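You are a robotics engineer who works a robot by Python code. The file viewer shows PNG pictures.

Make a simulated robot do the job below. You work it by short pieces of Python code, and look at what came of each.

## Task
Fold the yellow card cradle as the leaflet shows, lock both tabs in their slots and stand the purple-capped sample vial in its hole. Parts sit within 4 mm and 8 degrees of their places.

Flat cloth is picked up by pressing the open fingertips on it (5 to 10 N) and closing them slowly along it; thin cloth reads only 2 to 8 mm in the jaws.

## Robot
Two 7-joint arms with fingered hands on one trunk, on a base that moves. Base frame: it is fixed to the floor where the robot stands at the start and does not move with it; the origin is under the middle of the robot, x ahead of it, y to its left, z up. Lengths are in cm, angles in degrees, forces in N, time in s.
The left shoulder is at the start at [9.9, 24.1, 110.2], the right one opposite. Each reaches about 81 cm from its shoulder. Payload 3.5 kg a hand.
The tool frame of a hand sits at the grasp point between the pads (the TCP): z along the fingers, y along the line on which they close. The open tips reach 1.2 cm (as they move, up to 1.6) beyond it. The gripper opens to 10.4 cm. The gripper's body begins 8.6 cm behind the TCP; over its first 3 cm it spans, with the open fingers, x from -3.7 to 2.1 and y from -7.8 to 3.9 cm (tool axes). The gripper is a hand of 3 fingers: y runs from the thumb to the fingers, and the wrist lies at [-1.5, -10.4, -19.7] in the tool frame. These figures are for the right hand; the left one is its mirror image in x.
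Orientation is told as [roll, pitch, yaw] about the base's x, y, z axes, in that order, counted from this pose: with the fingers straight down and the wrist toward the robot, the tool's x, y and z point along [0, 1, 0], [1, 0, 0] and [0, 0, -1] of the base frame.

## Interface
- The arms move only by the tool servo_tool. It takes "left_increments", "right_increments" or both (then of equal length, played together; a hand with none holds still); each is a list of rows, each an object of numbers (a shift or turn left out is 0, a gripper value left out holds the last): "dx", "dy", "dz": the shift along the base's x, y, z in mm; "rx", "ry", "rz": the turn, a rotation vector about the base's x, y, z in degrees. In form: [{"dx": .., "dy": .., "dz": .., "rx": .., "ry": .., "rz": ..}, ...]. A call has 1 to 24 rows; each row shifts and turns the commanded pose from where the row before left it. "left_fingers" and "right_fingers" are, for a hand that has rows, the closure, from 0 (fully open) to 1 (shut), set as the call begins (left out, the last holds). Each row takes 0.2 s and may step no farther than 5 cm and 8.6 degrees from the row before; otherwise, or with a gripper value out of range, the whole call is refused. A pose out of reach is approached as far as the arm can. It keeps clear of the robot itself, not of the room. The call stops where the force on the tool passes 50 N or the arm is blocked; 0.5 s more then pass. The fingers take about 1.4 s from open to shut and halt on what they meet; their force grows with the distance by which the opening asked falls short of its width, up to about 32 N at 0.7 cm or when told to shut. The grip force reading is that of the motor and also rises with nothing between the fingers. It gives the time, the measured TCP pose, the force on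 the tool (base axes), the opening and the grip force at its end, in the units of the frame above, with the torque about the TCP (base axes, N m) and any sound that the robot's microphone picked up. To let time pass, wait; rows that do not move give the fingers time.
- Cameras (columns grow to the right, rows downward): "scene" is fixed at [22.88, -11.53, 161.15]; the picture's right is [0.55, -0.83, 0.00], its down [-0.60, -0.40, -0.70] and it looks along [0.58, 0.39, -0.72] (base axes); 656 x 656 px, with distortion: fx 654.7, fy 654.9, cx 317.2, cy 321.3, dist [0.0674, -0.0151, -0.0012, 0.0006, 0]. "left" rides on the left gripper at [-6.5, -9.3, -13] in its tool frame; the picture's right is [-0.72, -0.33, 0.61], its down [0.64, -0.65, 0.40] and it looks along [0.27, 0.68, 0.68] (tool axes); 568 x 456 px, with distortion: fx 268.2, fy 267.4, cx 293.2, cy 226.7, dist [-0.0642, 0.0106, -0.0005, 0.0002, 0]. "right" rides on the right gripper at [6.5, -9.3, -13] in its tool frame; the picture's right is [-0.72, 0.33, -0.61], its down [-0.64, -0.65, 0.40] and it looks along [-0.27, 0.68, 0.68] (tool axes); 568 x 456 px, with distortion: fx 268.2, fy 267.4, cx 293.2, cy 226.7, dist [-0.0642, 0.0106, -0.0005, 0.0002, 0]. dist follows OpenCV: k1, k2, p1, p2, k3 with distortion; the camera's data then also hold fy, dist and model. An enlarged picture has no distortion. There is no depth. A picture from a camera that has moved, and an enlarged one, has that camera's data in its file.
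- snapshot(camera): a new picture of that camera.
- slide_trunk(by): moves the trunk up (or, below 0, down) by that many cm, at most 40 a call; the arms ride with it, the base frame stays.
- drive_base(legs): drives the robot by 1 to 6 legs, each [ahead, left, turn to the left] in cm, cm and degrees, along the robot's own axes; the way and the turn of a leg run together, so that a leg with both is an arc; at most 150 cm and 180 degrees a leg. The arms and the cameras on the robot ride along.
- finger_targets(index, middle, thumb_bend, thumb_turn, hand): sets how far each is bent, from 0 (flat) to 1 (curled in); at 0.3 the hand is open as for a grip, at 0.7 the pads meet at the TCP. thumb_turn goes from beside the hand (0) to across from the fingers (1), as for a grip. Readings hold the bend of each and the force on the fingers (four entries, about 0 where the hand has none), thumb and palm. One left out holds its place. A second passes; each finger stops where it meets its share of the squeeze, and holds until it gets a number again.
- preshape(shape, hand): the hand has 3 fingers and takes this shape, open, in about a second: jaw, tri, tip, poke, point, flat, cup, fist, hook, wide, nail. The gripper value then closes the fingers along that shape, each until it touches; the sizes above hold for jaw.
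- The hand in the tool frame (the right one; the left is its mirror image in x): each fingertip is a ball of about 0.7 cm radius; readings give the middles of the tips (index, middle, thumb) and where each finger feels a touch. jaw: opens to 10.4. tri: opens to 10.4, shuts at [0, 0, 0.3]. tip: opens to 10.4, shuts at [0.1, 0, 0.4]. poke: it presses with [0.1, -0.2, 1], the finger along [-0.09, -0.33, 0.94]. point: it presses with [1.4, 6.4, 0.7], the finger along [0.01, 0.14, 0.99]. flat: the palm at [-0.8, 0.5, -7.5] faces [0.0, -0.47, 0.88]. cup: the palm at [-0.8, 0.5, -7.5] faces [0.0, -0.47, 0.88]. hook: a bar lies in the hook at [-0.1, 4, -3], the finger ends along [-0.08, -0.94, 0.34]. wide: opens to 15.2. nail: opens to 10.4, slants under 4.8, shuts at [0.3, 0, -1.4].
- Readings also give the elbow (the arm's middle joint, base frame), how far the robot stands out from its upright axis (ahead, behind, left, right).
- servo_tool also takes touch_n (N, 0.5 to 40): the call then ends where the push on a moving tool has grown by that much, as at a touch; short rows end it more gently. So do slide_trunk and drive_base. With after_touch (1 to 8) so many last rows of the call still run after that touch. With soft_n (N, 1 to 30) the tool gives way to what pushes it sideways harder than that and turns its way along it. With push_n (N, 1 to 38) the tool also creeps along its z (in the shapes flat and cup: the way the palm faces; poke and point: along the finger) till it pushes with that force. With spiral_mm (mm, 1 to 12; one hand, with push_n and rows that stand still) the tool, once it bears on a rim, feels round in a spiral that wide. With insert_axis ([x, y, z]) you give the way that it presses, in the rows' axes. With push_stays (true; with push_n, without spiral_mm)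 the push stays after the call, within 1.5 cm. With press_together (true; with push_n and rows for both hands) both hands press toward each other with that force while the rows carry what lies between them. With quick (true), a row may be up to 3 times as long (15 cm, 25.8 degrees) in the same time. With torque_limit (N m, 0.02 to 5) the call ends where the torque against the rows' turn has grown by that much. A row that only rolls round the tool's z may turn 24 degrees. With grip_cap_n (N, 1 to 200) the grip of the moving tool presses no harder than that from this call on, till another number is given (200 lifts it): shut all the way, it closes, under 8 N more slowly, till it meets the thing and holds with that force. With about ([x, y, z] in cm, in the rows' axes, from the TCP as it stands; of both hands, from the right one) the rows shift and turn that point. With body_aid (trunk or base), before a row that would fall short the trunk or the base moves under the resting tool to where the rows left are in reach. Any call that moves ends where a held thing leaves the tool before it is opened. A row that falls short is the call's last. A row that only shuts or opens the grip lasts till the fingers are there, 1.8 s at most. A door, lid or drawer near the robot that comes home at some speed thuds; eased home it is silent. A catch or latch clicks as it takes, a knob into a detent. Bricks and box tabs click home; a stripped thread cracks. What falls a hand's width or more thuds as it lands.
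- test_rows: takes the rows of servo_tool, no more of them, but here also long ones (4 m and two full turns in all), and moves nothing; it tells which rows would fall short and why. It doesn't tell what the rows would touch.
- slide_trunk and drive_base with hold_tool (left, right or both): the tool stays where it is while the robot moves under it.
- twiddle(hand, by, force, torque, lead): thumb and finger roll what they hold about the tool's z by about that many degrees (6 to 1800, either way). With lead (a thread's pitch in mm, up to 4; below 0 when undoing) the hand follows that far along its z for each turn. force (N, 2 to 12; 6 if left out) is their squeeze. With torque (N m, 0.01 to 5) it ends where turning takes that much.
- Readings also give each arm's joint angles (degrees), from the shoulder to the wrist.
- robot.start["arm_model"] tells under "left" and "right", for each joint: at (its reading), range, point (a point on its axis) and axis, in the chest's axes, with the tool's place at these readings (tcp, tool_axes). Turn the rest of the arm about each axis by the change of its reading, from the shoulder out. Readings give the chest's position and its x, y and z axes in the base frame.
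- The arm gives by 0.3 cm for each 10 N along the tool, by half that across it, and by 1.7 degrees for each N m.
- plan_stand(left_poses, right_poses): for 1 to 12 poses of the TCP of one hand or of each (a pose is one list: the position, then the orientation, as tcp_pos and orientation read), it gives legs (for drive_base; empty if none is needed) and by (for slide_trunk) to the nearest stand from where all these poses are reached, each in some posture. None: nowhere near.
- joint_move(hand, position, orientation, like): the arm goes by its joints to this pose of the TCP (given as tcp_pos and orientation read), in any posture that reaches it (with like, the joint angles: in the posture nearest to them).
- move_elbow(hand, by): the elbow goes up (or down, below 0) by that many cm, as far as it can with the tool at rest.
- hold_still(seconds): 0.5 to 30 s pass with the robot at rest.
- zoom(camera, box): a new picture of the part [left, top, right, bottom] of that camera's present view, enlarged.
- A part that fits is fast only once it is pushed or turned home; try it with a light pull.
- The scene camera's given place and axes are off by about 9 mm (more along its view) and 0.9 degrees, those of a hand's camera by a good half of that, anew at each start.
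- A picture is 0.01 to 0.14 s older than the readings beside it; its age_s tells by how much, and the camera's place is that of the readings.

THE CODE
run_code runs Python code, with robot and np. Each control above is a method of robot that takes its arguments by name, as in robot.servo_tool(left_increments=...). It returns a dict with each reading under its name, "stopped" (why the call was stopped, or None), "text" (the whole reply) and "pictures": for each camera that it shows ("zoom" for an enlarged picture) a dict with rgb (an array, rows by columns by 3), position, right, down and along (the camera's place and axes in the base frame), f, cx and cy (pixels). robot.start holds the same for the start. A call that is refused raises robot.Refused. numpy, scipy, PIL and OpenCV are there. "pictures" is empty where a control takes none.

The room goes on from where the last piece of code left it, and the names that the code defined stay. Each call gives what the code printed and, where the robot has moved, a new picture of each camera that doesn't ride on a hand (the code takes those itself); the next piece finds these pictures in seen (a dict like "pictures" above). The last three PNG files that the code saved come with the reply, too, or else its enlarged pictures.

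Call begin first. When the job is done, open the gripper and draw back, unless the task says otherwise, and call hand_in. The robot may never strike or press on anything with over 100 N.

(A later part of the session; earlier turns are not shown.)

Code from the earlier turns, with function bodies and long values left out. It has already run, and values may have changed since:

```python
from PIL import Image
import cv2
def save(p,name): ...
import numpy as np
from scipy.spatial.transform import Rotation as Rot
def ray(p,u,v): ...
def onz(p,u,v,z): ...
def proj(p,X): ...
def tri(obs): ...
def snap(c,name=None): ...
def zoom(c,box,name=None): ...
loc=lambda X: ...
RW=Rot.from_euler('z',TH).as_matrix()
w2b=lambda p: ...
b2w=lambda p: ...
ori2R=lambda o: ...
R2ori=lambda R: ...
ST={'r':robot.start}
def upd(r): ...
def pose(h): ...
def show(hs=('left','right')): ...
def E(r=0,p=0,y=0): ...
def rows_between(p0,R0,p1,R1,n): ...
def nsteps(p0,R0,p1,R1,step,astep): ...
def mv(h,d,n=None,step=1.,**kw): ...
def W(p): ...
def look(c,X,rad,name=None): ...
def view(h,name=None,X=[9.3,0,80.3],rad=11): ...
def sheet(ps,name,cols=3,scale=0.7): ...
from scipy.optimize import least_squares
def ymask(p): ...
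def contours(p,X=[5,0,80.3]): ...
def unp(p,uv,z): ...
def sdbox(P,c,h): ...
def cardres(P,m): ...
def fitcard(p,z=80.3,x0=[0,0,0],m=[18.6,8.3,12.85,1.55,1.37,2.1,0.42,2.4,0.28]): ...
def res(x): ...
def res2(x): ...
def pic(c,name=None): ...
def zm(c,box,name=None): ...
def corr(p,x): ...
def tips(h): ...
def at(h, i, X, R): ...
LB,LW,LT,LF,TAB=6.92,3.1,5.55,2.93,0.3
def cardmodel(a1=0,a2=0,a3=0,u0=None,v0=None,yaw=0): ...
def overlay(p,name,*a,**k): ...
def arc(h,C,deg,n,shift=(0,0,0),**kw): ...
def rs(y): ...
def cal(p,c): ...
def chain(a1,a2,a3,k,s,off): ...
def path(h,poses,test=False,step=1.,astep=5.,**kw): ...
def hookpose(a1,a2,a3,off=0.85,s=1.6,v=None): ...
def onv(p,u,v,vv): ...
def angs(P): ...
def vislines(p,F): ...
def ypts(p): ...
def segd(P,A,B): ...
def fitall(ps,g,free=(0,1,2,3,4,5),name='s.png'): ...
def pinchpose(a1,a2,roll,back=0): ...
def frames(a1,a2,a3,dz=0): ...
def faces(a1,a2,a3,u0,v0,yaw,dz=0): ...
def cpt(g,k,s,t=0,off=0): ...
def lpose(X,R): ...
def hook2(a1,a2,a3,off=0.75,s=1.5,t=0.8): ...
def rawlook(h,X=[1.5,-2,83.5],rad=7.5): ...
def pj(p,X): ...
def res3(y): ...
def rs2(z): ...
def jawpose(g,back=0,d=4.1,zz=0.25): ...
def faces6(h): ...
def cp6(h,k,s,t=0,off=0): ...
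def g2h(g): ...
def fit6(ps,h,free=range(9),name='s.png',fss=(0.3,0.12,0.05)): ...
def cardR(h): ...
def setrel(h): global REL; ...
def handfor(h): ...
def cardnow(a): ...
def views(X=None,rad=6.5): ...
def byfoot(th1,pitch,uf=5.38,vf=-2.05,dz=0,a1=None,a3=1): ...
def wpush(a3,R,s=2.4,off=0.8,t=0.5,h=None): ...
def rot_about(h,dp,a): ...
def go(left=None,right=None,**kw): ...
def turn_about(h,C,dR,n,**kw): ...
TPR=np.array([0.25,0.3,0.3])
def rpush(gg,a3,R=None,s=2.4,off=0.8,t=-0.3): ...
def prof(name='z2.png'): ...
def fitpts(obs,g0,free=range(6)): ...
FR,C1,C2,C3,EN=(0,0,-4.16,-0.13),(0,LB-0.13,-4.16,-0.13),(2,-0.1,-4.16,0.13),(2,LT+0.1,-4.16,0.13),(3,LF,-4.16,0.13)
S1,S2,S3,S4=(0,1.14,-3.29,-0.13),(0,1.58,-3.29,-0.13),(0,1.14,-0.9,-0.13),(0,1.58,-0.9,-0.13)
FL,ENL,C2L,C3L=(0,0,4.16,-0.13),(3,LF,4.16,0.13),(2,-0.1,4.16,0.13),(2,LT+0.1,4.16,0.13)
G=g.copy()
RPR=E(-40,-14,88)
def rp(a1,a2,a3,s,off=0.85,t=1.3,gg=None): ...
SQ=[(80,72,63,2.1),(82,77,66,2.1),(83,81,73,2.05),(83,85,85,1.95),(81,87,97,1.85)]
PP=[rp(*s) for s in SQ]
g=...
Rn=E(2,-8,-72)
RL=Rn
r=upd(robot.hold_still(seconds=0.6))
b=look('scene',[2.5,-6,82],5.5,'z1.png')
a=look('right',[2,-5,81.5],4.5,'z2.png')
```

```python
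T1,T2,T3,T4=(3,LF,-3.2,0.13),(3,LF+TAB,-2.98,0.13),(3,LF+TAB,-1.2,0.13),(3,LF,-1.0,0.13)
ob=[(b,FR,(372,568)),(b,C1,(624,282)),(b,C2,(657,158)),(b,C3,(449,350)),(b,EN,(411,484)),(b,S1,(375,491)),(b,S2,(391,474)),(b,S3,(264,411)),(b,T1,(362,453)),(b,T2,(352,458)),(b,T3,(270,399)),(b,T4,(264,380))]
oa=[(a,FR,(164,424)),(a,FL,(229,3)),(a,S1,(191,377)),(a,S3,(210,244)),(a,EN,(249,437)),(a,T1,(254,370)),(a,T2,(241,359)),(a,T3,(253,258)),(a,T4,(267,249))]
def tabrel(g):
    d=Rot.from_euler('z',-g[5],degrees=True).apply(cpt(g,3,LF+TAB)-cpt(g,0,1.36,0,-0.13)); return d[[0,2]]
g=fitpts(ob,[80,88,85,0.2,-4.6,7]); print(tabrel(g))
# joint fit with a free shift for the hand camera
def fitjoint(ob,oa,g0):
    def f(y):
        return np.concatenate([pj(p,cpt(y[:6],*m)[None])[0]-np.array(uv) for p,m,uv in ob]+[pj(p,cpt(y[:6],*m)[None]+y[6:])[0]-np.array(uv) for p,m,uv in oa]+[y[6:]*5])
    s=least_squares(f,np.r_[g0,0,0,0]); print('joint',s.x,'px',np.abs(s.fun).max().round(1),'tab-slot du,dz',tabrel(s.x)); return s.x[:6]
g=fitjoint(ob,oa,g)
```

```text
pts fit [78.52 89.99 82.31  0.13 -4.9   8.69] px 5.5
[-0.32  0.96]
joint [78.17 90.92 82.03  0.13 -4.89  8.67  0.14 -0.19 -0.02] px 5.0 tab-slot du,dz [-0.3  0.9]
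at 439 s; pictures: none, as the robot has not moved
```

```python
r=mv('right',[0.35,0.05,-0.6],n=8,touch_n=5); r=upd(robot.hold_still(seconds=0.6)); show(); print(r.get('left_touch'),r.get('right_touch'))
b=look('scene',[2.8,-6,82],5.5,'z1.png'); a=look('right',[2,-5,81.5],4.5,'z2.png')
```

```text
left p [ 1.24  7.92 76.9 ] ori [  2.1  -10.   -71.77] F [ 0.61  2.02 10.1 ] w 0.01 ff [0.3, 9.8, 0.0, 0.1, 0.0, 0.0] q [59.3, 57.3, -76.7, 117.5, 71.7, -34.3, -18.9]
   tips [array([ 2.86, -1.05, 80.96]), array([ 5.38, -1.41, 80.73]), array([-1.23,  2.12, 82.38])]
right p [ 0.68 -3.9  81.97] ori [-40.   -14.    87.73] F [-1.79 -0.67  0.5 ] w 0.0 ff [1.1, 0.0, 0.0, 0.0, 0.0, 0.0] q [39.4, 35.5, -66.5, 130.4, 10.9, -47.6, -11.2]
   tips [array([ 0.76, -3.64, 81.52]), array([-1.68, -5.18, 85.88]), array([-2.42, -4.73, 84.53])]
[[-1.28, 9.55, -1.68], [1.13, 10.62, -1.61], None] [[-0.32, 0.43, 0.99], None, None]
at 442 s; pictures: scene, z1.png, z2.png
```

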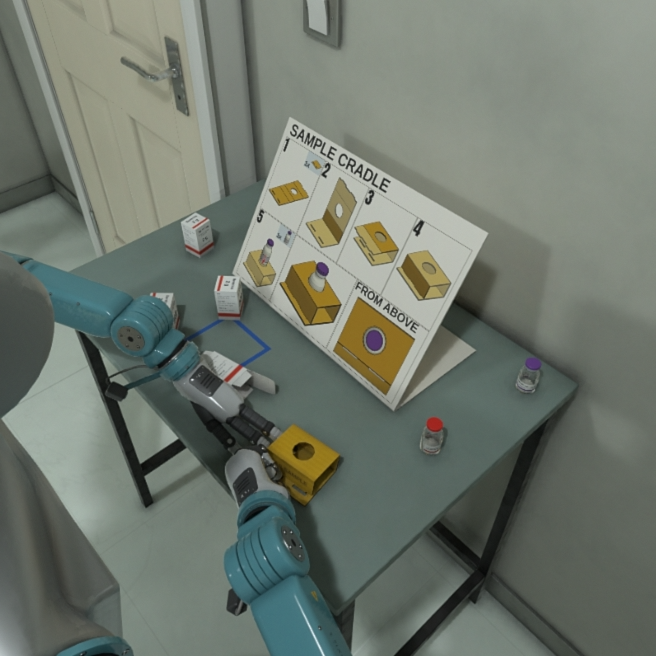

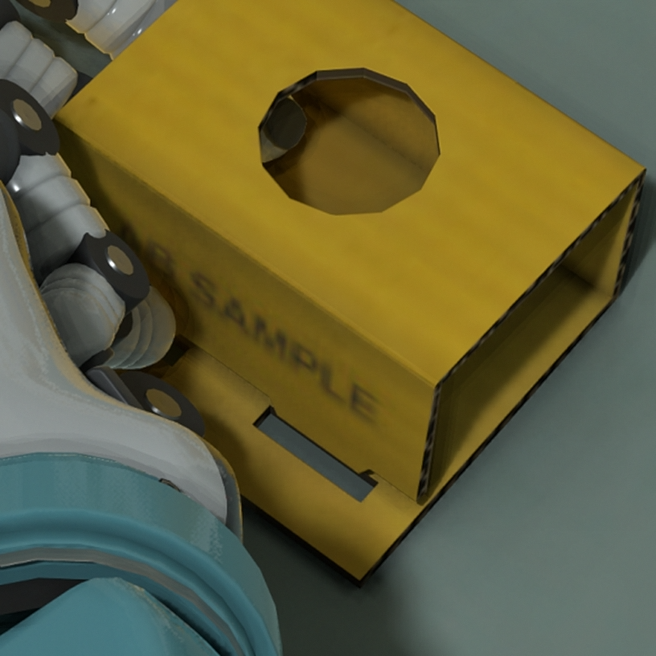

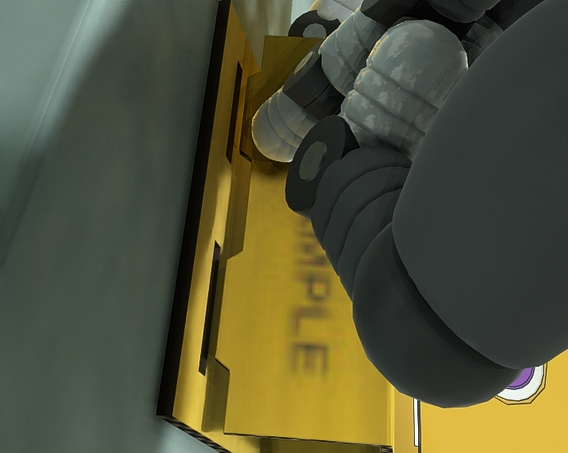

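```python
ob=[(b,FR,(360,580)),(b,C1,(611,294)),(b,C2,(645,170)),(b,C3,(435,387)),(b,EN,(417,499)),(b,S1,(362,502)),(b,S2,(378,485)),(b,S3,(252,424)),(b,T1,(370,469)),(b,T2,(359,473)),(b,T3,(275,414)),(b,T4,(268,394))]
oa=[(a,FR,(172,418)),(a,S1,(199,370)),(a,S3,(215,240)),(a,EN,(224,433)),(a,T1,(228,369)),(a,T2,(215,357)),(a,T3,(226,261)),(a,T4,(241,252))]
g=fitjoint(ob,oa,g)
b=look('scene',cpt(g,0,1.36,-2.5),2.2,'z1.png'); a=look('right',cpt(g,0,1.36,-2.5),2.0,'z2.png')
```

```text
joint [78.17 96.89 86.72  0.12 -4.91  8.74  0.13 -0.06  0.05] px 4.5 tab-slot du,dz [0.2  0.19]
at 442 s; pictures: z1.png, z2.png
```

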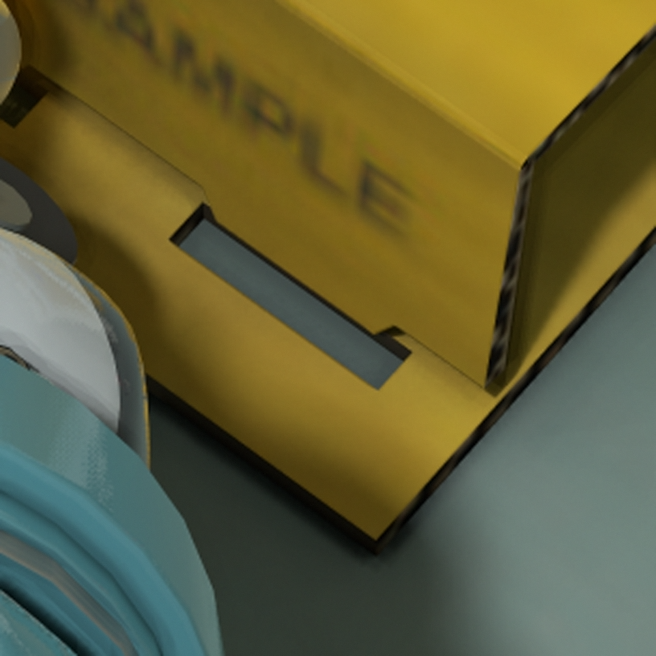

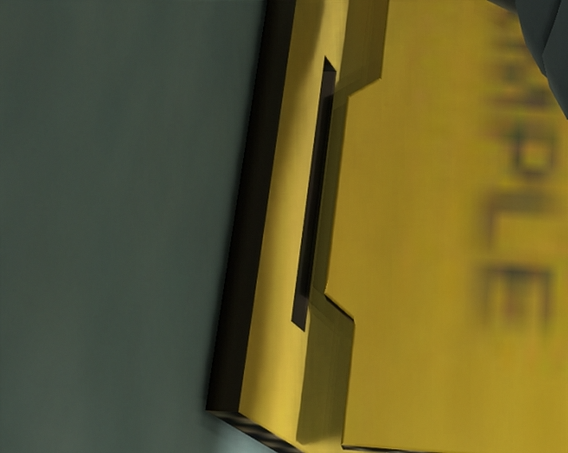

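```python
r=mv('right',[-0.17,-0.02,-0.15],n=3); show(['right'])
r=mv('right',[0,0,-0.35],n=5); print(r['text'].split('\n')[-3:]); r=upd(robot.hold_still(seconds=0.6)); show(); print(r.get('left_touch'),r.get('right_touch'))
b=look('scene',cpt(g,0,1.36,-2.5),2.6,'z1.png'); a=look('right',cpt(g,0,1.36,-1.5),3.5,'z2.png')
```

```text
right p [ 0.44 -3.91 81.75] ori [-40.   -14.    87.73] F [-0.58 -0.56 -0.6 ] w 0.0 ff [0.9, 0.1, 0.1, 0.1, 0.0, 0.0] q [38.8, 35.7, -66.6, 130.7, 10.3, -47.5, -11.1]
   tips [array([ 0.48, -3.48, 81.41]), array([-1.91, -5.19, 85.66]), array([-2.66, -4.74, 84.31])]
['chest position: [26.1, 28.39, 113.07]', 'chest axes: [[0.9481, -0.2508, -0.1955], [0.2557, 0.9668, 0.0], [0.189, -0.05, 0.9807]]', 'heard: click, click']
left p [ 1.2   7.85 76.98] ori [  2.3  -10.2  -71.77] F [ 1.86  0.38 10.5 ] w 0.01 ff [0.0, 10.8, 0.0, 0.0, 0.0, 0.0] q [59.2, 57.3, -76.6, 117.5, 71.8, -34.1, -19.0]
   tips [array([ 2.87, -1.09, 81.03]), array([ 5.33, -1.37, 80.8 ]), array([-1.29,  2.06, 82.46])]
right p [ 0.51 -3.9  81.51] ori [-40.   -14.    87.73] F [-2.29  0.85  1.4 ] w 0.0 ff [2.6, 0.0, 0.0, 0.1, 0.1, 0.0] q [38.6, 35.7, -66.6, 130.2, 10.1, -46.9, -11.2]
   tips [array([ 0.55, -3.47, 81.17]), array([-1.84, -5.18, 85.42]), array([-2.59, -4.73, 84.07])]
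[None, [1.18, 10.47, -1.34], None] [[-0.34, 0.6, 1.01], None, None]
at 445 s; pictures: scene, z1.png, z2.png
```

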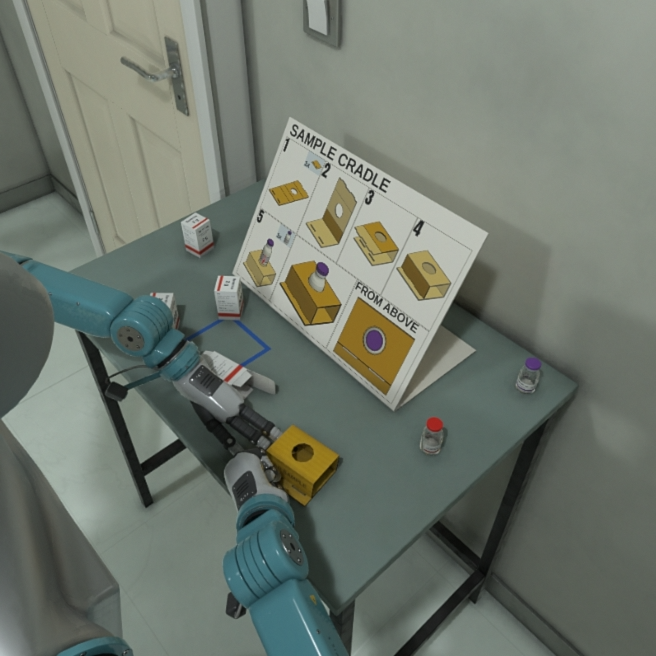

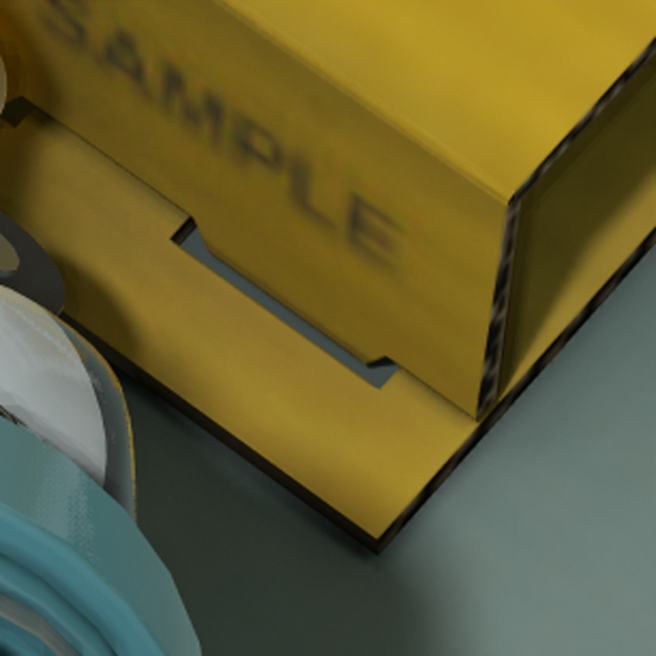

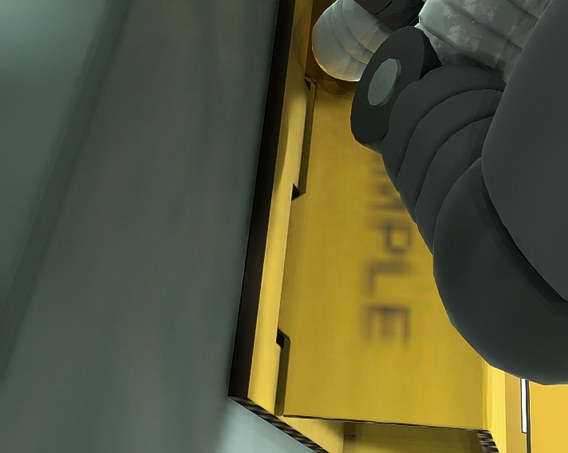

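```python
def upd(r):
    ST['r']=r
    for l in r['text'].split('\n'):
        if l.startswith('heard'): print('>>>',l)
    return r
mv('right',[-1.2,-0.2,0],n=6); mv('right',[-0.6,-2,1.2],n=4); go(right=([0,-12,87],E(-20,-20,82)),step=1.2)
go(right=([7,-16,86.5],E(-5,-30,85)),step=1.2); r=upd(robot.hold_still(seconds=1)); show()
b=look('scene',[3.5,-5,82],6.5,'z1.png'); a=look('right',[3.5,-7,81.7],4.5,'z2.png')
```

```text
left p [ 1.28  7.97 76.93] ori [  2.2  -10.1  -71.87] F [1.19 0.21 9.4 ] w 0.01 ff [0.0, 10.2, 0.1, 0.0, 0.0, 0.0] q [59.2, 57.3, -76.7, 117.4, 71.8, -34.1, -19.1]
   tips [array([ 2.97, -0.93, 81.05]), array([ 5.31, -1.32, 80.64]), array([-1.21,  2.19, 82.41])]
right p [  6.82 -15.94  86.56] ori [ -5.1  -30.2   85.13] F [-0.16 -0.56  0.  ] w 0.0 ff [0.1, 0.0, 0.0, 0.1, 0.0, 0.0] q [57.5, 54.4, -59.3, 103.1, 122.5, -43.2, -70.4]
   tips [array([  6.61, -15.79,  86.31]), array([  7.06, -18.68,  90.43]), array([  5.67, -18.13,  89.84])]
at 453 s; pictures: scene, z1.png, z2.png
```

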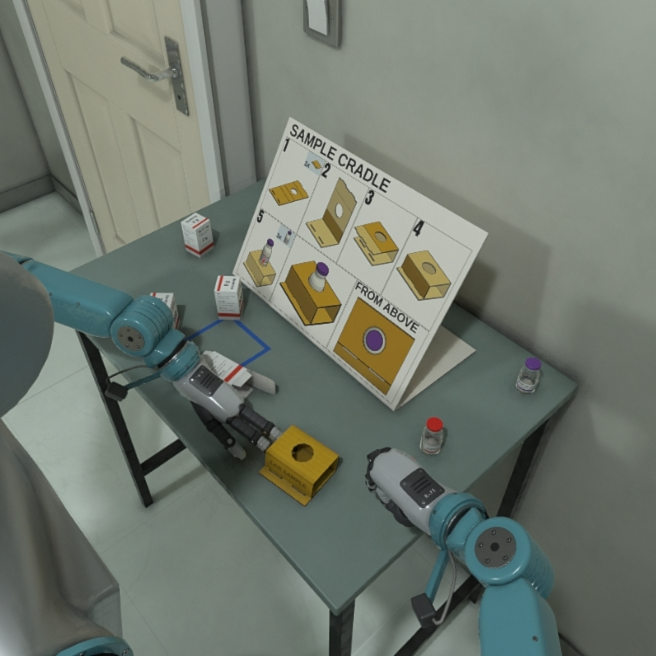

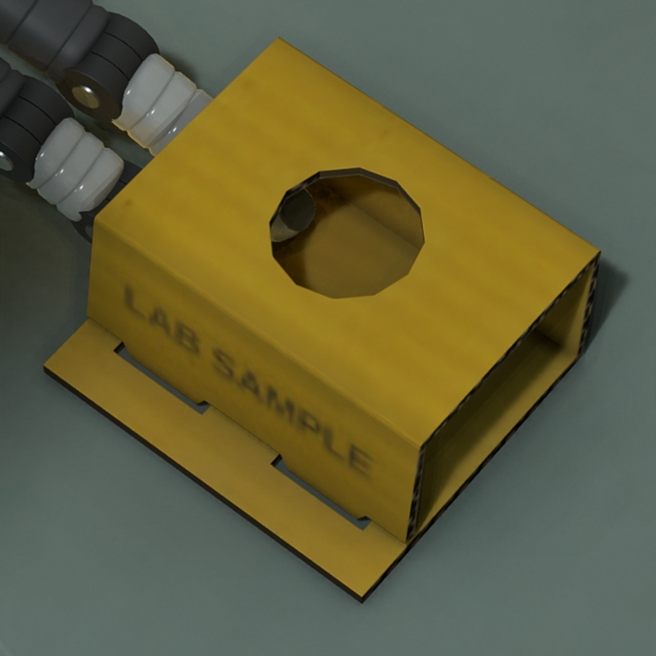

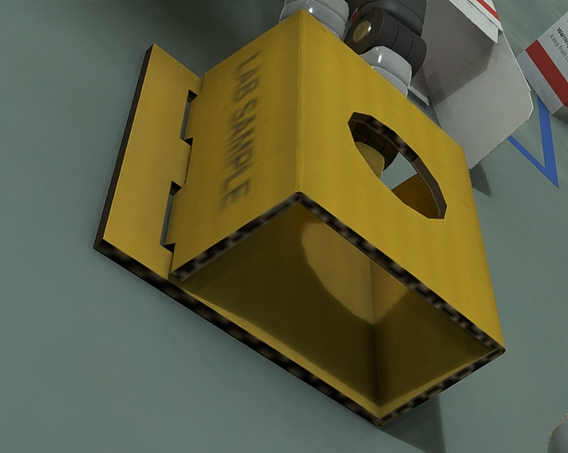

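```python
ob=[(b,FR,(362,596)),(b,FL,(43,365)),(b,C1,(578,349)),(b,C2,(601,251)),(b,C3,(418,447)),(b,EN,(405,541)),(b,ENL,(87,317)),(b,C2L,(279,37)),(b,C3L,(96,215))]
oa=[(a,FR,(103,238)),(a,FL,(154,43)),(a,C1,(378,413)),(a,C2,(507,350)),(a,C3,(299,191)),(a,EN,(169,273)),(a,ENL,(203,76))]
fitpts(ob,g);fitpts(oa,g); g=fitjoint(ob,oa,g)
```

```text
pts fit [81.83 96.57 83.61  0.16 -4.93  8.78] px 6.7
pts fit [ 78.76 100.8   80.86   0.2   -4.96   8.59] px 2.5
joint [80.33 98.88 82.33  0.13 -4.92  8.76  0.11 -0.01 -0.05] px 7.1 tab-slot du,dz [ 0.06 -0.19]
at 453 s; pictures: none, as the robot has not moved
```

```python
from scipy.ndimage import distance_transform_edt, map_coordinates
def tube(ph,u0,v0,yaw): return np.array([90+ph,90-ph,90+ph,u0,v0,yaw])
SMP=[]
for k,Lp in enumerate([LB,LW,LT,LF]):
    for off in(0.13,-0.13):
        for t in(4.16,-4.16): SMP+=[(k,s,t,off) for s in np.arange(0.25,Lp-0.2,0.2)]
for off in(0.13,-0.13): SMP+=[(0,0,t,off) for t in np.arange(-4,4.1,0.2)]
SMP+=[(2,2.8+1.52*np.cos(q),1.52*np.sin(q),0.13) for q in np.linspace(0,6.28,48)]
SMP=np.array(SMP)
def smp3(g):
    fr=frames(*g[:3]); X=np.zeros((len(SMP),3))
    for k,(o,d,n,_) in enumerate(fr):
        m=SMP[:,0]==k; X[m]=o+np.outer(SMP[m,1],d)-np.outer(SMP[m,3],n)+np.outer(SMP[m,2],[0,1,0])
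    return X
def visible(p,g):
    Rz=Rot.from_euler('z',g[5],degrees=True); c=Rz.inv().apply(p['position']-[g[3],g[4],0]); X=smp3(g); ok=np.ones(len(X),bool)
    for k,(o,d,n,Lp) in enumerate(frames(*g[:3])):
        lam=((o-c)@n)/((X-c)@n); Y=c+(X-c)*lam[:,None]; s=(Y-o)@d
        hit=(lam>0)&(lam<1)&(s>0)&(s<Lp)&(np.abs(Y[:,1])<4.16)
        if k==2: hit&=np.hypot(s-2.8,Y[:,1])>1.52
        ok&=~hit
    return ok
def fittube(ps,y0,name='s.png'):
    DT=[]
    for p in ps:
        im=cv2.GaussianBlur(p['rgb'].astype(np.float32),(0,0),1.0); f=np.log(im[...,0]-0.7*im[...,2]+25)*90-250
        e=cv2.Canny(np.clip(f,0,255).astype(np.uint8),20,45)>0; DT.append(distance_transform_edt(~e))
    def uv(y,i):
        g=tube(*y[:4]); return pj(ps[i],Rot.from_euler('z',g[5],degrees=True).apply(smp3(g))+[g[3],g[4],0]+(y[4+3*(i-1):7+3*(i-1)] if i else 0))
    best=None
    for dph in(-4,0,4):
        y=np.r_[y0,np.zeros(3*len(ps)-3)]; y[0]+=dph
        for fs in(5,2,1):
            V=[visible(p,tube(*y[:4])) for p in ps]
            def f(y): return np.concatenate([map_coordinates(DT[i],uv(y,i)[V[i]][:,::-1].T,order=1,mode='constant',cval=15) for i in range(len(ps))]+[y[4:]*15])
            s=least_squares(f,y,loss='cauchy',f_scale=fs,x_scale=[10,1,1,10]+[1]*(len(y)-4),diff_step=None,max_nfev=40); y=s.x
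        c=s.cost/len(s.fun)
        if best is None or c<best[0]: best=(c,y,V)
    c,y,V=best; ims=[]
    for i,p in enumerate(ps):
        im=p['rgb'].copy()
        for q in uv(y,i)[V[i]]: cv2.circle(im,tuple((q*16).round().astype(int).tolist()),16,(255,0,0),-1,cv2.LINE_AA,4)
        ims.append(im)
    sheet(ims,name,len(ims),1.0 if len(ims)<3 else 0.8); print('lean,u0,v0,yaw',y[:4],'shifts',y[4:],'cost',round(c,2)); return y[:4]
Y=fittube([a,b],[-9.5,*g[3:]])
RB=E(20,-14,95)
def bp(ph,s,off=0.85,t=2.3): return (cpt(tube(ph,*Y[1:]),1,s,t,off)-RB@TPR,RB)
print(path('right',[([12,-8,90],RB),bp(-10,2.1,3),bp(-10,2.1),bp(27,2.5)],test=True))
```

```text
code94:26: RuntimeWarning: invalid value encountered in log
  im=cv2.GaussianBlur(p['rgb'].astype(np.float32),(0,0),1.0); f=np.log(im[...,0]-0.7*im[...,2]+25)*90-250
code94:27: RuntimeWarning: invalid value encountered in cast
  e=cv2.Canny(np.clip(f,0,255).astype(np.uint8),20,45)>0; DT.append(distance_transform_edt(~e))
lean,u0,v0,yaw [-8.99  0.25 -5.    8.66] shifts [-0.06  0.11 -0.  ] cost 0.48
every row is in reach
right fingertips at the last pose, as now bent (base frame): [[66.4, 20.3, 82.6], [68.8, 18.4, 86.7], [67.3, 18.8, 86.6]]
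at 453 s; pictures: scene, s.png
```

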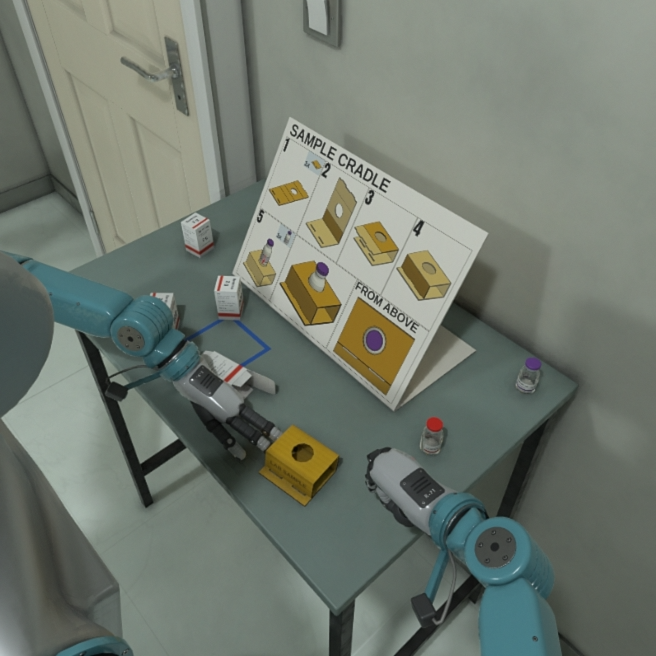

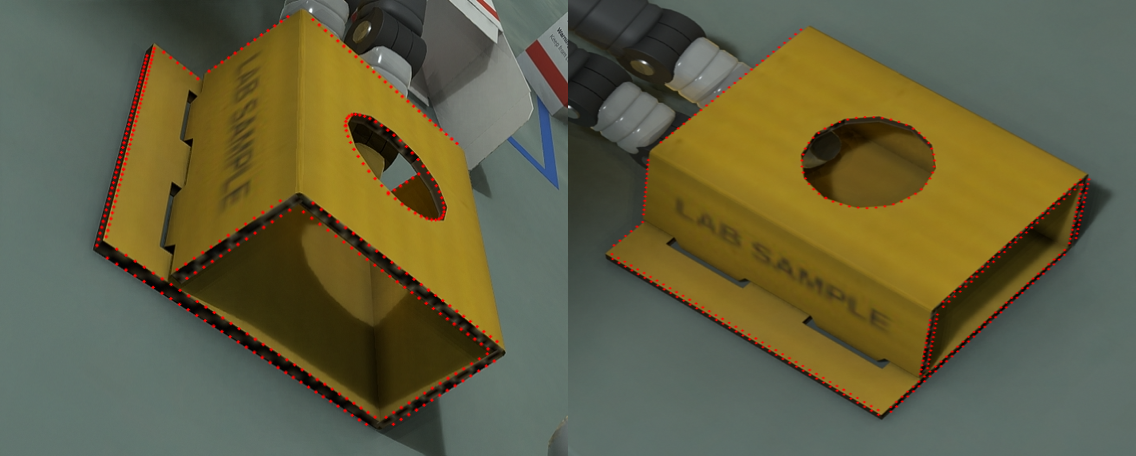

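```python
r=mv('left',[0,0,0],n=5,push_n=13,push_stays=True,insert_axis=[0,0,-1])
go(right=([8,-13,91],E(5,-20,90)),step=1.5); go(right=([11,-5,89],RB),step=1.5); go(right=bp(-9,2.1,2.5),step=1); go(right=bp(-9,2.1,1.2),step=0.5); show()
path('right',[bp(-9,2.1),bp(0,2.2),bp(8,2.3),bp(17,2.4)],step=0.15,touch_n=10); r=upd(robot.hold_still(seconds=0.8)); show(); print(r.get('left_touch'),r.get('right_touch'))
def tv(): return [look('right',cpt(tube(*Y),2,2.8,-1,-1.5),5.5),look('scene',cpt(tube(*Y),2,2.8,0,-1.5),6.5)]
Y1=fittube(tv(),[14,*Y[1:]])
```

```text
left p [ 1.28  7.81 76.8 ] ori [  2.2  -10.7  -71.87] F [ 1.82  0.16 11.9 ] w 9.61 ff [0.1, 12.6, 0.0, 0.0, 0.0, 0.0] q [58.8, 57.4, -76.7, 117.4, 71.7, -33.3, -19.4]
   tips [array([ 2.87, -1.07, 81.07]), array([ 5.35, -1.36, 80.7 ]), array([-1.23,  2.08, 82.33])]
right p [ 8.59 -1.8  81.94] ori [ 19.9  -13.9   94.83] F [-0.71  0.33 -0.1 ] w 0.0 ff [0.0, 0.0, 0.1, 0.1, 0.0, 0.0] q [76.5, 10.8, -73.0, 53.7, 117.8, -74.2, -60.8]
   tips [array([ 8.28, -1.8 , 81.78]), array([11.11, -2.94, 85.79]), array([ 9.51, -2.99, 85.76])]
left p [ 0.93  7.63 76.79] ori [  2.5  -10.7  -72.97] F [-3.91  0.74 12.8 ] w 9.61 ff [0.1, 12.8, 0.1, 0.0, 0.0, 0.0] q [58.9, 57.3, -76.9, 117.5, 72.6, -33.2, -20.9]
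   tips [array([ 2.34, -1.28, 81.05]), array([ 4.77, -1.83, 80.84]), array([-1.71,  1.94, 82.29])]
right p [ 7.5 -2.  82.6] ori [ 19.8  -13.9   94.73] F [ 5.65  0.13 -3.1 ] w 0.0 ff [5.9, 0.0, 0.0, 0.0, 0.0, 0.0] q [75.9, 14.0, -72.9, 61.0, 116.8, -72.3, -57.0]
   tips [array([ 7.18, -2.  , 82.44]), array([10.01, -3.15, 86.45]), array([ 8.41, -3.2 , 86.42])]
[None, [1.05, 10.48, -1.52], None] [[0.7, 0.05, 0.35], None, None]
lean,u0,v0,yaw [14.82  0.58 -4.93  4.95] shifts [-0.01  0.27 -0.04] cost 0.71
at 465 s; pictures: scene, s.png
```

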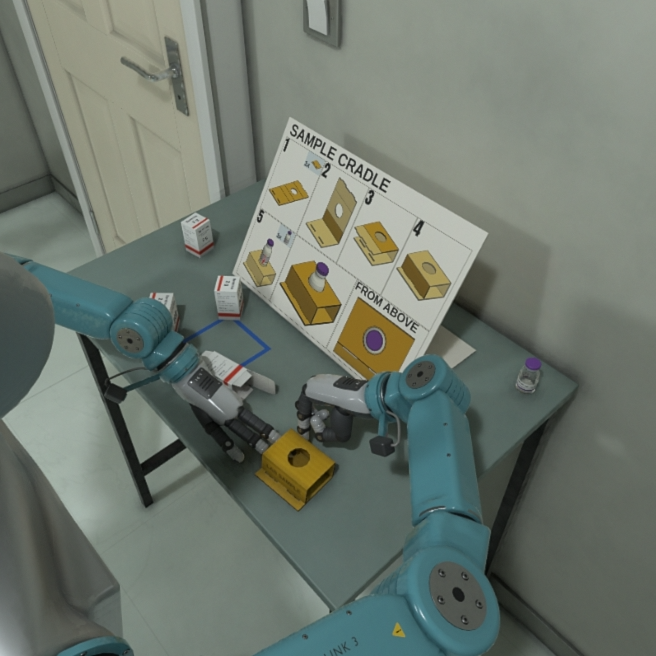

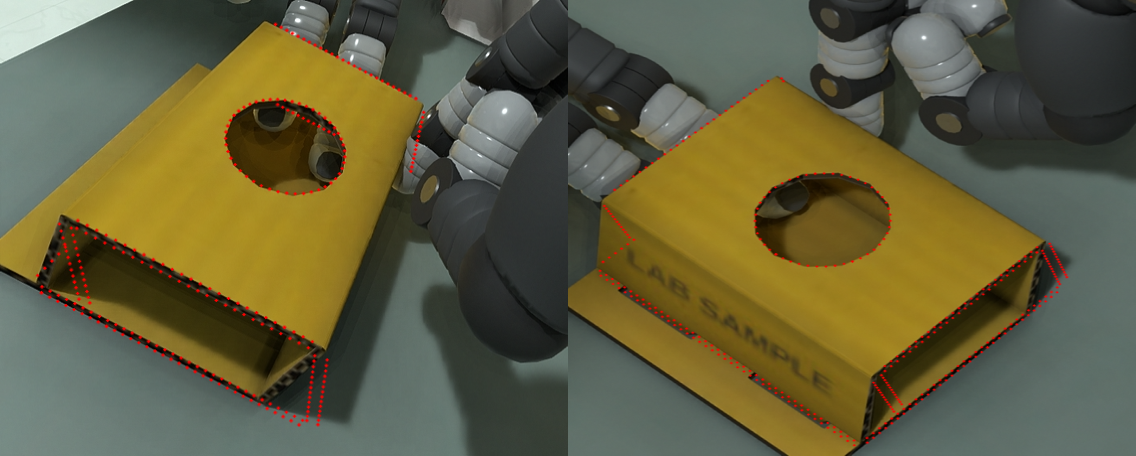

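```python
import warnings; warnings.filterwarnings('ignore')
Y[1:]=[-0.4,-5.05,5]; vs=tv()
Y1=fittube(vs,[-2,-0.4,-5.05,5])
```

```text
lean,u0,v0,yaw [-9.13 -0.66 -5.05  4.92] shifts [-0.06  0.26 -0.08] cost 0.41
at 465 s; pictures: s.png
```

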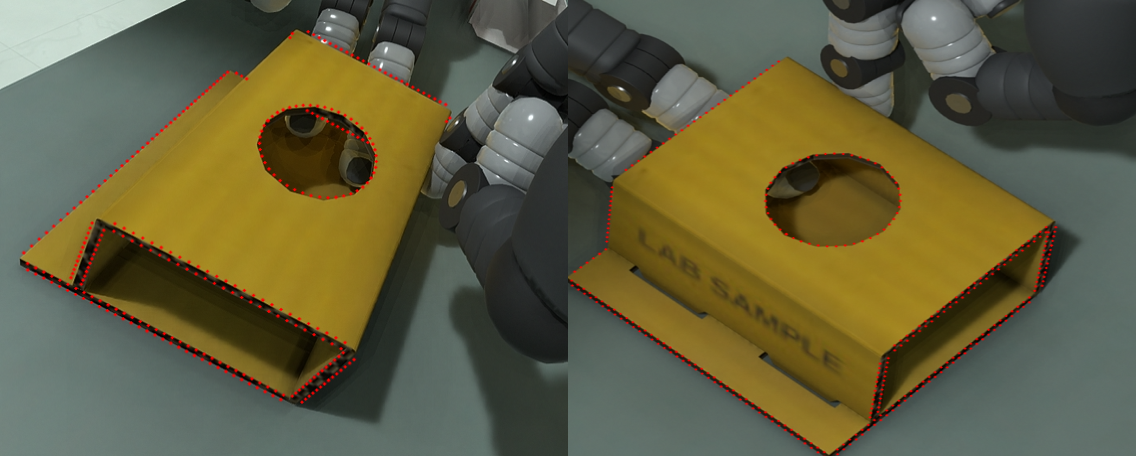

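```python
mv('right',[2.5,0,0],n=10); mv('right',[1,-2,6],step=1.5)
go(right=([8,-13,91],E(5,-20,90)),step=1.5)
# camera near the tube's axis
Rv=E(-5,-42,88); cam=np.array([2.8,-27,85.5]); pv=cam-Rv@np.array([6.5,-9.3,-13]); print(pv,go(right=(pv,Rv),test=True))
```

```text
[ 10.93 -12.08  82.52] every row is in reach
right fingertips at the last pose, as now bent (base frame): [[68.0, 9.7, 82.2], [67.6, 6.1, 85.8], [66.4, 7.0, 85.3]]
at 470 s; pictures: scene
```

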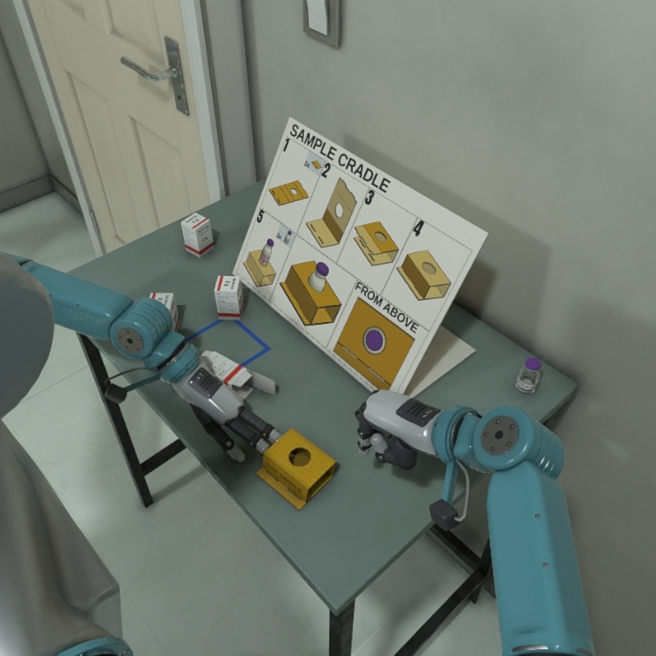

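```python
go(right=(pv+[0,0,4],Rv),step=1.5,astep=5); go(right=(pv+[0,0,0.6],Rv),step=1,touch_n=4); show(['right'])
Y=Y1.copy(); a=look('right',cpt(tube(*Y),2,2.8,-4.16,-1.5),3.6,'z1.png'); b=look('scene',cpt(tube(*Y),2,2.8,0,-1.5),6.5)
Y=fittube([a,b],Y)
# rectified view of the tube's end
def rect(p,g,name,t=-4.16):
    Rz=Rot.from_euler('z',g[5],degrees=True); uu,zz=np.meshgrid(np.arange(-0.5,8.3,0.01),np.arange(84,79.4,-0.01))
    X=Rz.apply(np.stack([uu.ravel(),np.full(uu.size,t),zz.ravel()],1))+[g[3],g[4],0]; q=pj(p,X).astype(np.float32)
    im=cv2.remap(p['rgb'],q[:,0].reshape(uu.shape),q[:,1].reshape(uu.shape),cv2.INTER_CUBIC); im=np.clip(255*(im/255.)**0.6,0,255).astype(np.uint8)
    Image.fromarray(im).save(name)
rect(a,tube(*Y),'z2.png')
```

```text
right p [ 10.96 -12.05  83.21] ori [ -5.2  -41.9   87.83] F [0.65 0.27 0.4 ] w 0.0 ff [0.1, 0.0, 0.0, 0.0, 0.0, 0.0] q [51.6, 38.1, -52.2, 81.0, 132.3, -52.6, -90.4]
   tips [array([ 10.88, -11.87,  82.9 ]), array([ 11.3 , -15.5 ,  86.45]), array([  9.89, -14.9 ,  85.96])]
lean,u0,v0,yaw [-7.47 -0.43 -5.19  5.07] shifts [-0.03  0.39 -0.1 ] cost 0.53
at 474 s; pictures: scene, z1.png, s.png, z2.png
```

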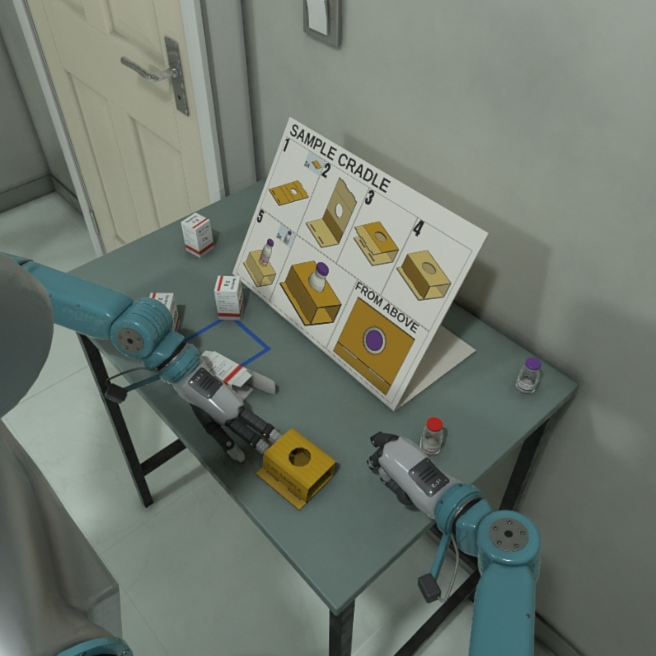

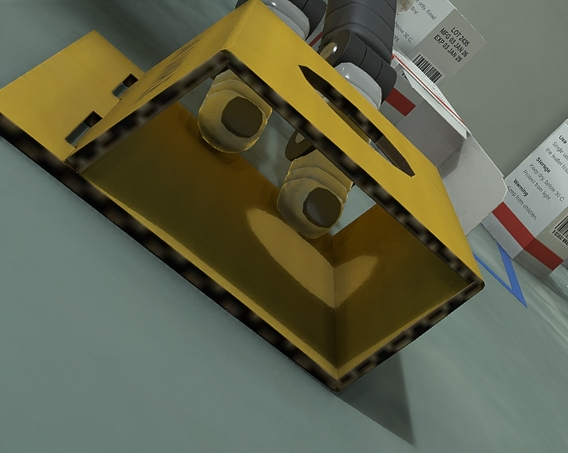

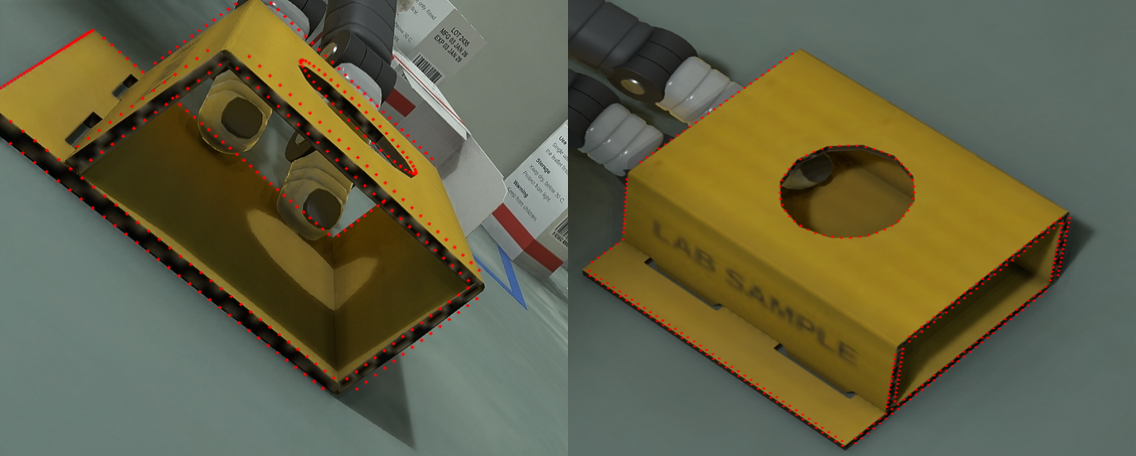

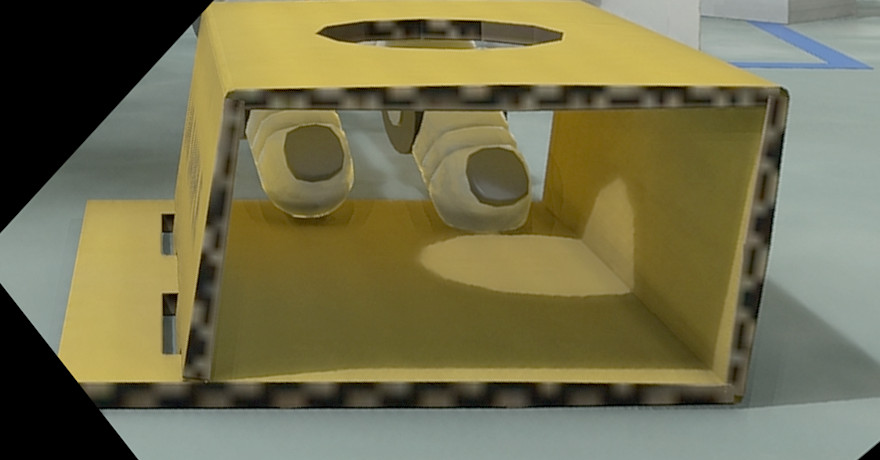

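```python
for k in range(5):
    Rn=Rot.from_rotvec(RL[:,0]*0+np.array([np.sin(np.radians(72)),np.cos(np.radians(72)),0])*np.radians(1.2)).as_matrix()@RL
    r=turn_about('left',tips('left')[1],Rn@RL.T,2,push_n=13,push_stays=True,insert_axis=[0,0,-1]); RL=Rn
    print(R2ori(pose('left')[1]),r['left_finger forces'],RW.T@np.array(r['left_force']),r.get('left_touch'),r['stopped'])
    if 'heard' in r['text'] or sum(r['left_finger forces'])>34: break
a=look('right',cpt(tube(*Y),2,2.8,-4.16,-1.5),4.5); rect(a,tube(*Y),'z2.png')
```

```text
[  2.7   -9.3  -72.67] [0.3, 12.6, 0.1, 0.1, 0.1, 0.0] [-1.57 -0.31 13.1 ] [None, [1.08, 10.5, -1.58], None] None
[  2.7   -8.7  -72.57] [0.2, 13.8, 0.1, 0.1, 0.1, 0.1] [-2.79  0.41 13.3 ] [None, [1.11, 10.58, -1.49], None] None
[  2.7   -7.5  -72.57] [0.1, 13.4, 0.0, 0.0, 0.0, 0.0] [-1.93 -1.33 13.2 ] [None, [1.08, 10.58, -1.6], None] None
[  2.6   -6.5  -72.57] [1.4, 13.0, 0.0, 0.0, 0.0, 0.1] [-2.68 -1.22 14.3 ] [[-1.21, 9.51, -1.81], [1.14, 10.63, -1.5], None] None
[  2.6   -5.2  -72.77] [0.0, 15.5, 0.1, 0.1, 0.0, 0.1] [-2.35 -0.1  15.4 ] [None, [1.04, 10.61, -1.52], None] None
at 480 s; pictures: scene, z2.png
```

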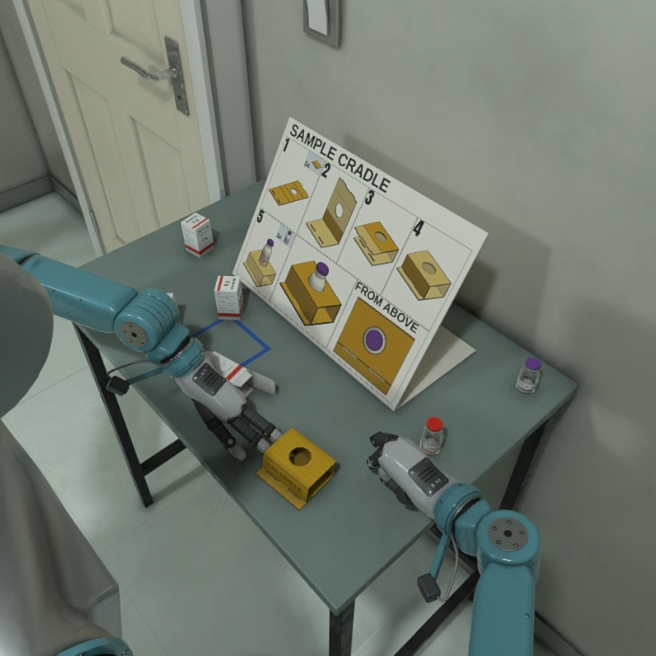

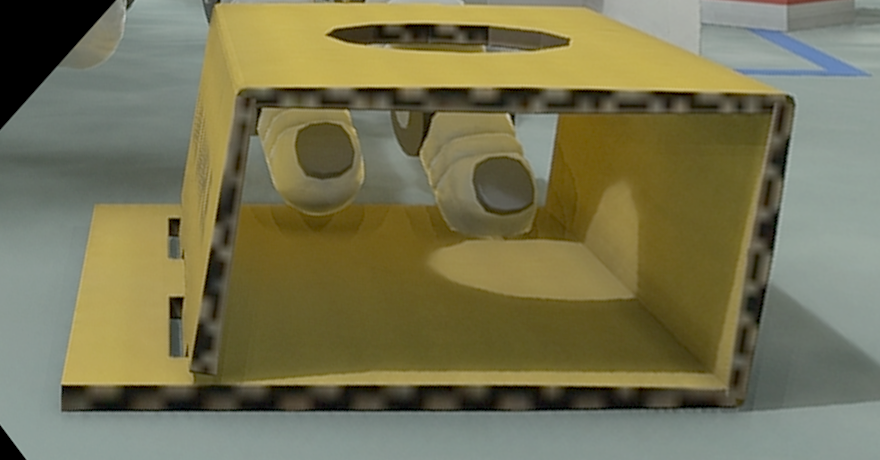

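```python
r=upd(robot.hold_still(seconds=1)); print(r['left_finger forces'],r.get('left_touch'))
look('right',cpt(tube(*Y),0,1.36,-3,-0.5),1.6,'z1.png'); look('scene',cpt(tube(*Y),0,1.36,0,-0.5),4,'z2.png');
```

```text
[0.0, 15.0, 0.0, 0.1, 0.1, 0.1] [None, [1.04, 10.61, -1.46], None]
at 481 s; pictures: scene, z1.png, z2.png
```

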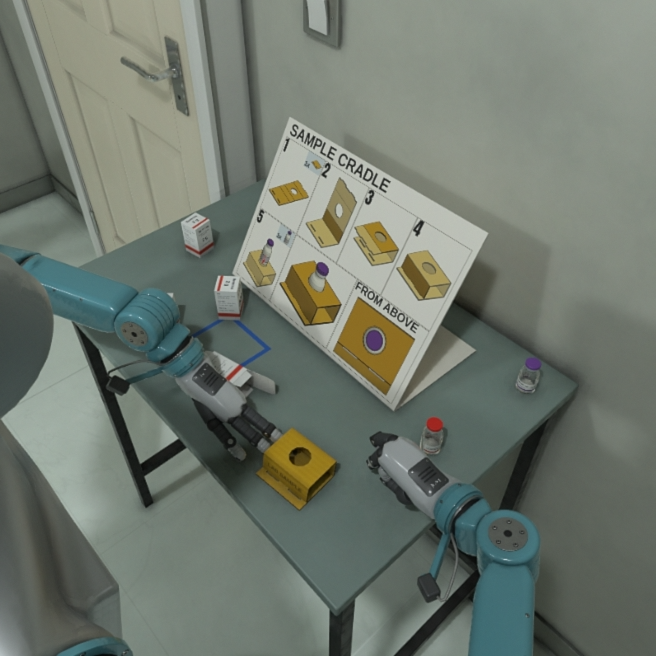

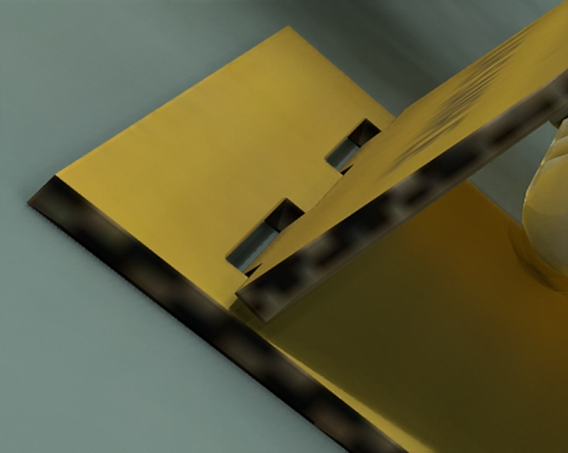

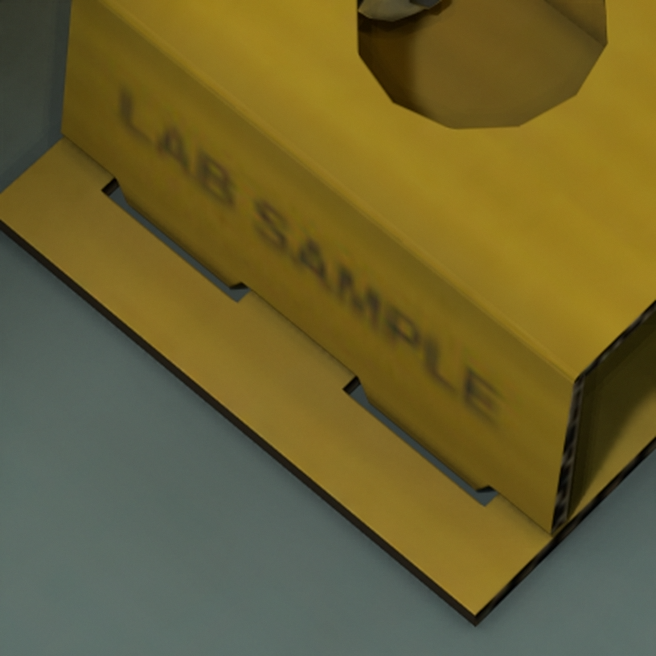

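```python
go(right=(pose('right')[0]+[0,0,7],None),step=2); go(right=([6,-9,93],E(0,0,45)),step=2)
upd(robot.preshape(shape='tip',hand='right')); r=mv('right',[0,0,0],n=5,right_fingers=0.55,grip_cap_n=20); r=upd(robot.hold_still(seconds=0.6)); print(r['right_fingertips'],r['right_width'])
TI=np.array(r['right_fingertips'][0]); TT_=np.array(r['right_fingertips'][2])
def ip(ph,pit,off=0.85,s=2.25,t=1.0):
    R=E(0,pit,Y[3]+8); X=cpt(tube(ph,*Y[1:]),1,s,t,off); return (X-R@TI,R)
for q in (ip(-9,22,1.6),ip(0,22),ip(0,15)): print(q[0]+q[1]@TI,q[0]+q[1]@TT_)
q=ip(-9,22,1.6); print(path('right',[(q[0]+[0,0,5],q[1]),q,ip(0,22),ip(0,14)],test=True))
go(right=(q[0]+[0,0,5],q[1]),step=2); go(right=(q[0]+[0,0,1.5],q[1]),step=1); show()
vs=tv(); Y=fittube(vs,[-9,*Y[1:]])
```

```text
[[0.0, 3.02, 0.45], [-0.89, -0.39, -4.64], [0.04, -3.2, 0.3]] 4.69
[ 8.3  -3.42 82.02] [ 2.73 -4.67 84.49]
[ 7.23 -3.51 82.3 ] [ 1.65 -4.76 84.77]
[ 7.23 -3.51 82.3 ] [ 1.4  -4.82 84.05]
every row is in reach
right fingertips at the last pose, as now bent (base frame): [[66.6, 18.5, 82.4], [64.6, 17.7, 88.2], [60.6, 18.7, 84.0]]
left p [ 0.93  7.93 77.89] ori [  2.4   -4.8  -72.67] F [-0.76 -1.85 13.5 ] w 0.03 ff [0.0, 13.3, 0.0, 0.1, 0.0, 0.1] q [62.4, 55.7, -76.3, 119.5, 68.8, -42.6, -13.7]
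   tips [array([ 2.49, -1.48, 81.1 ]), array([ 5.03, -1.75, 80.79]), array([-1.52,  1.71, 82.89])]
right p [ 5.59 -4.11 85.02] ori [-0.1  22.1  13.33] F [ 0.09  0.44 -0.4 ] w 4.69 ff [0.0, 0.0, 0.0, 0.0, 0.0, 0.1] q [91.1, 14.5, -87.9, 96.7, 66.2, -85.3, 68.9]
   tips [array([ 8.15, -3.51, 83.47]), array([ 7.14, -4.65, 89.47]), array([ 2.59, -4.78, 85.95])]
lean,u0,v0,yaw [-10.86  -0.86  -5.17   6.11] shifts [-0.39 -0.58  2.13] cost 1.33
at 492 s; pictures: scene, s.png
```

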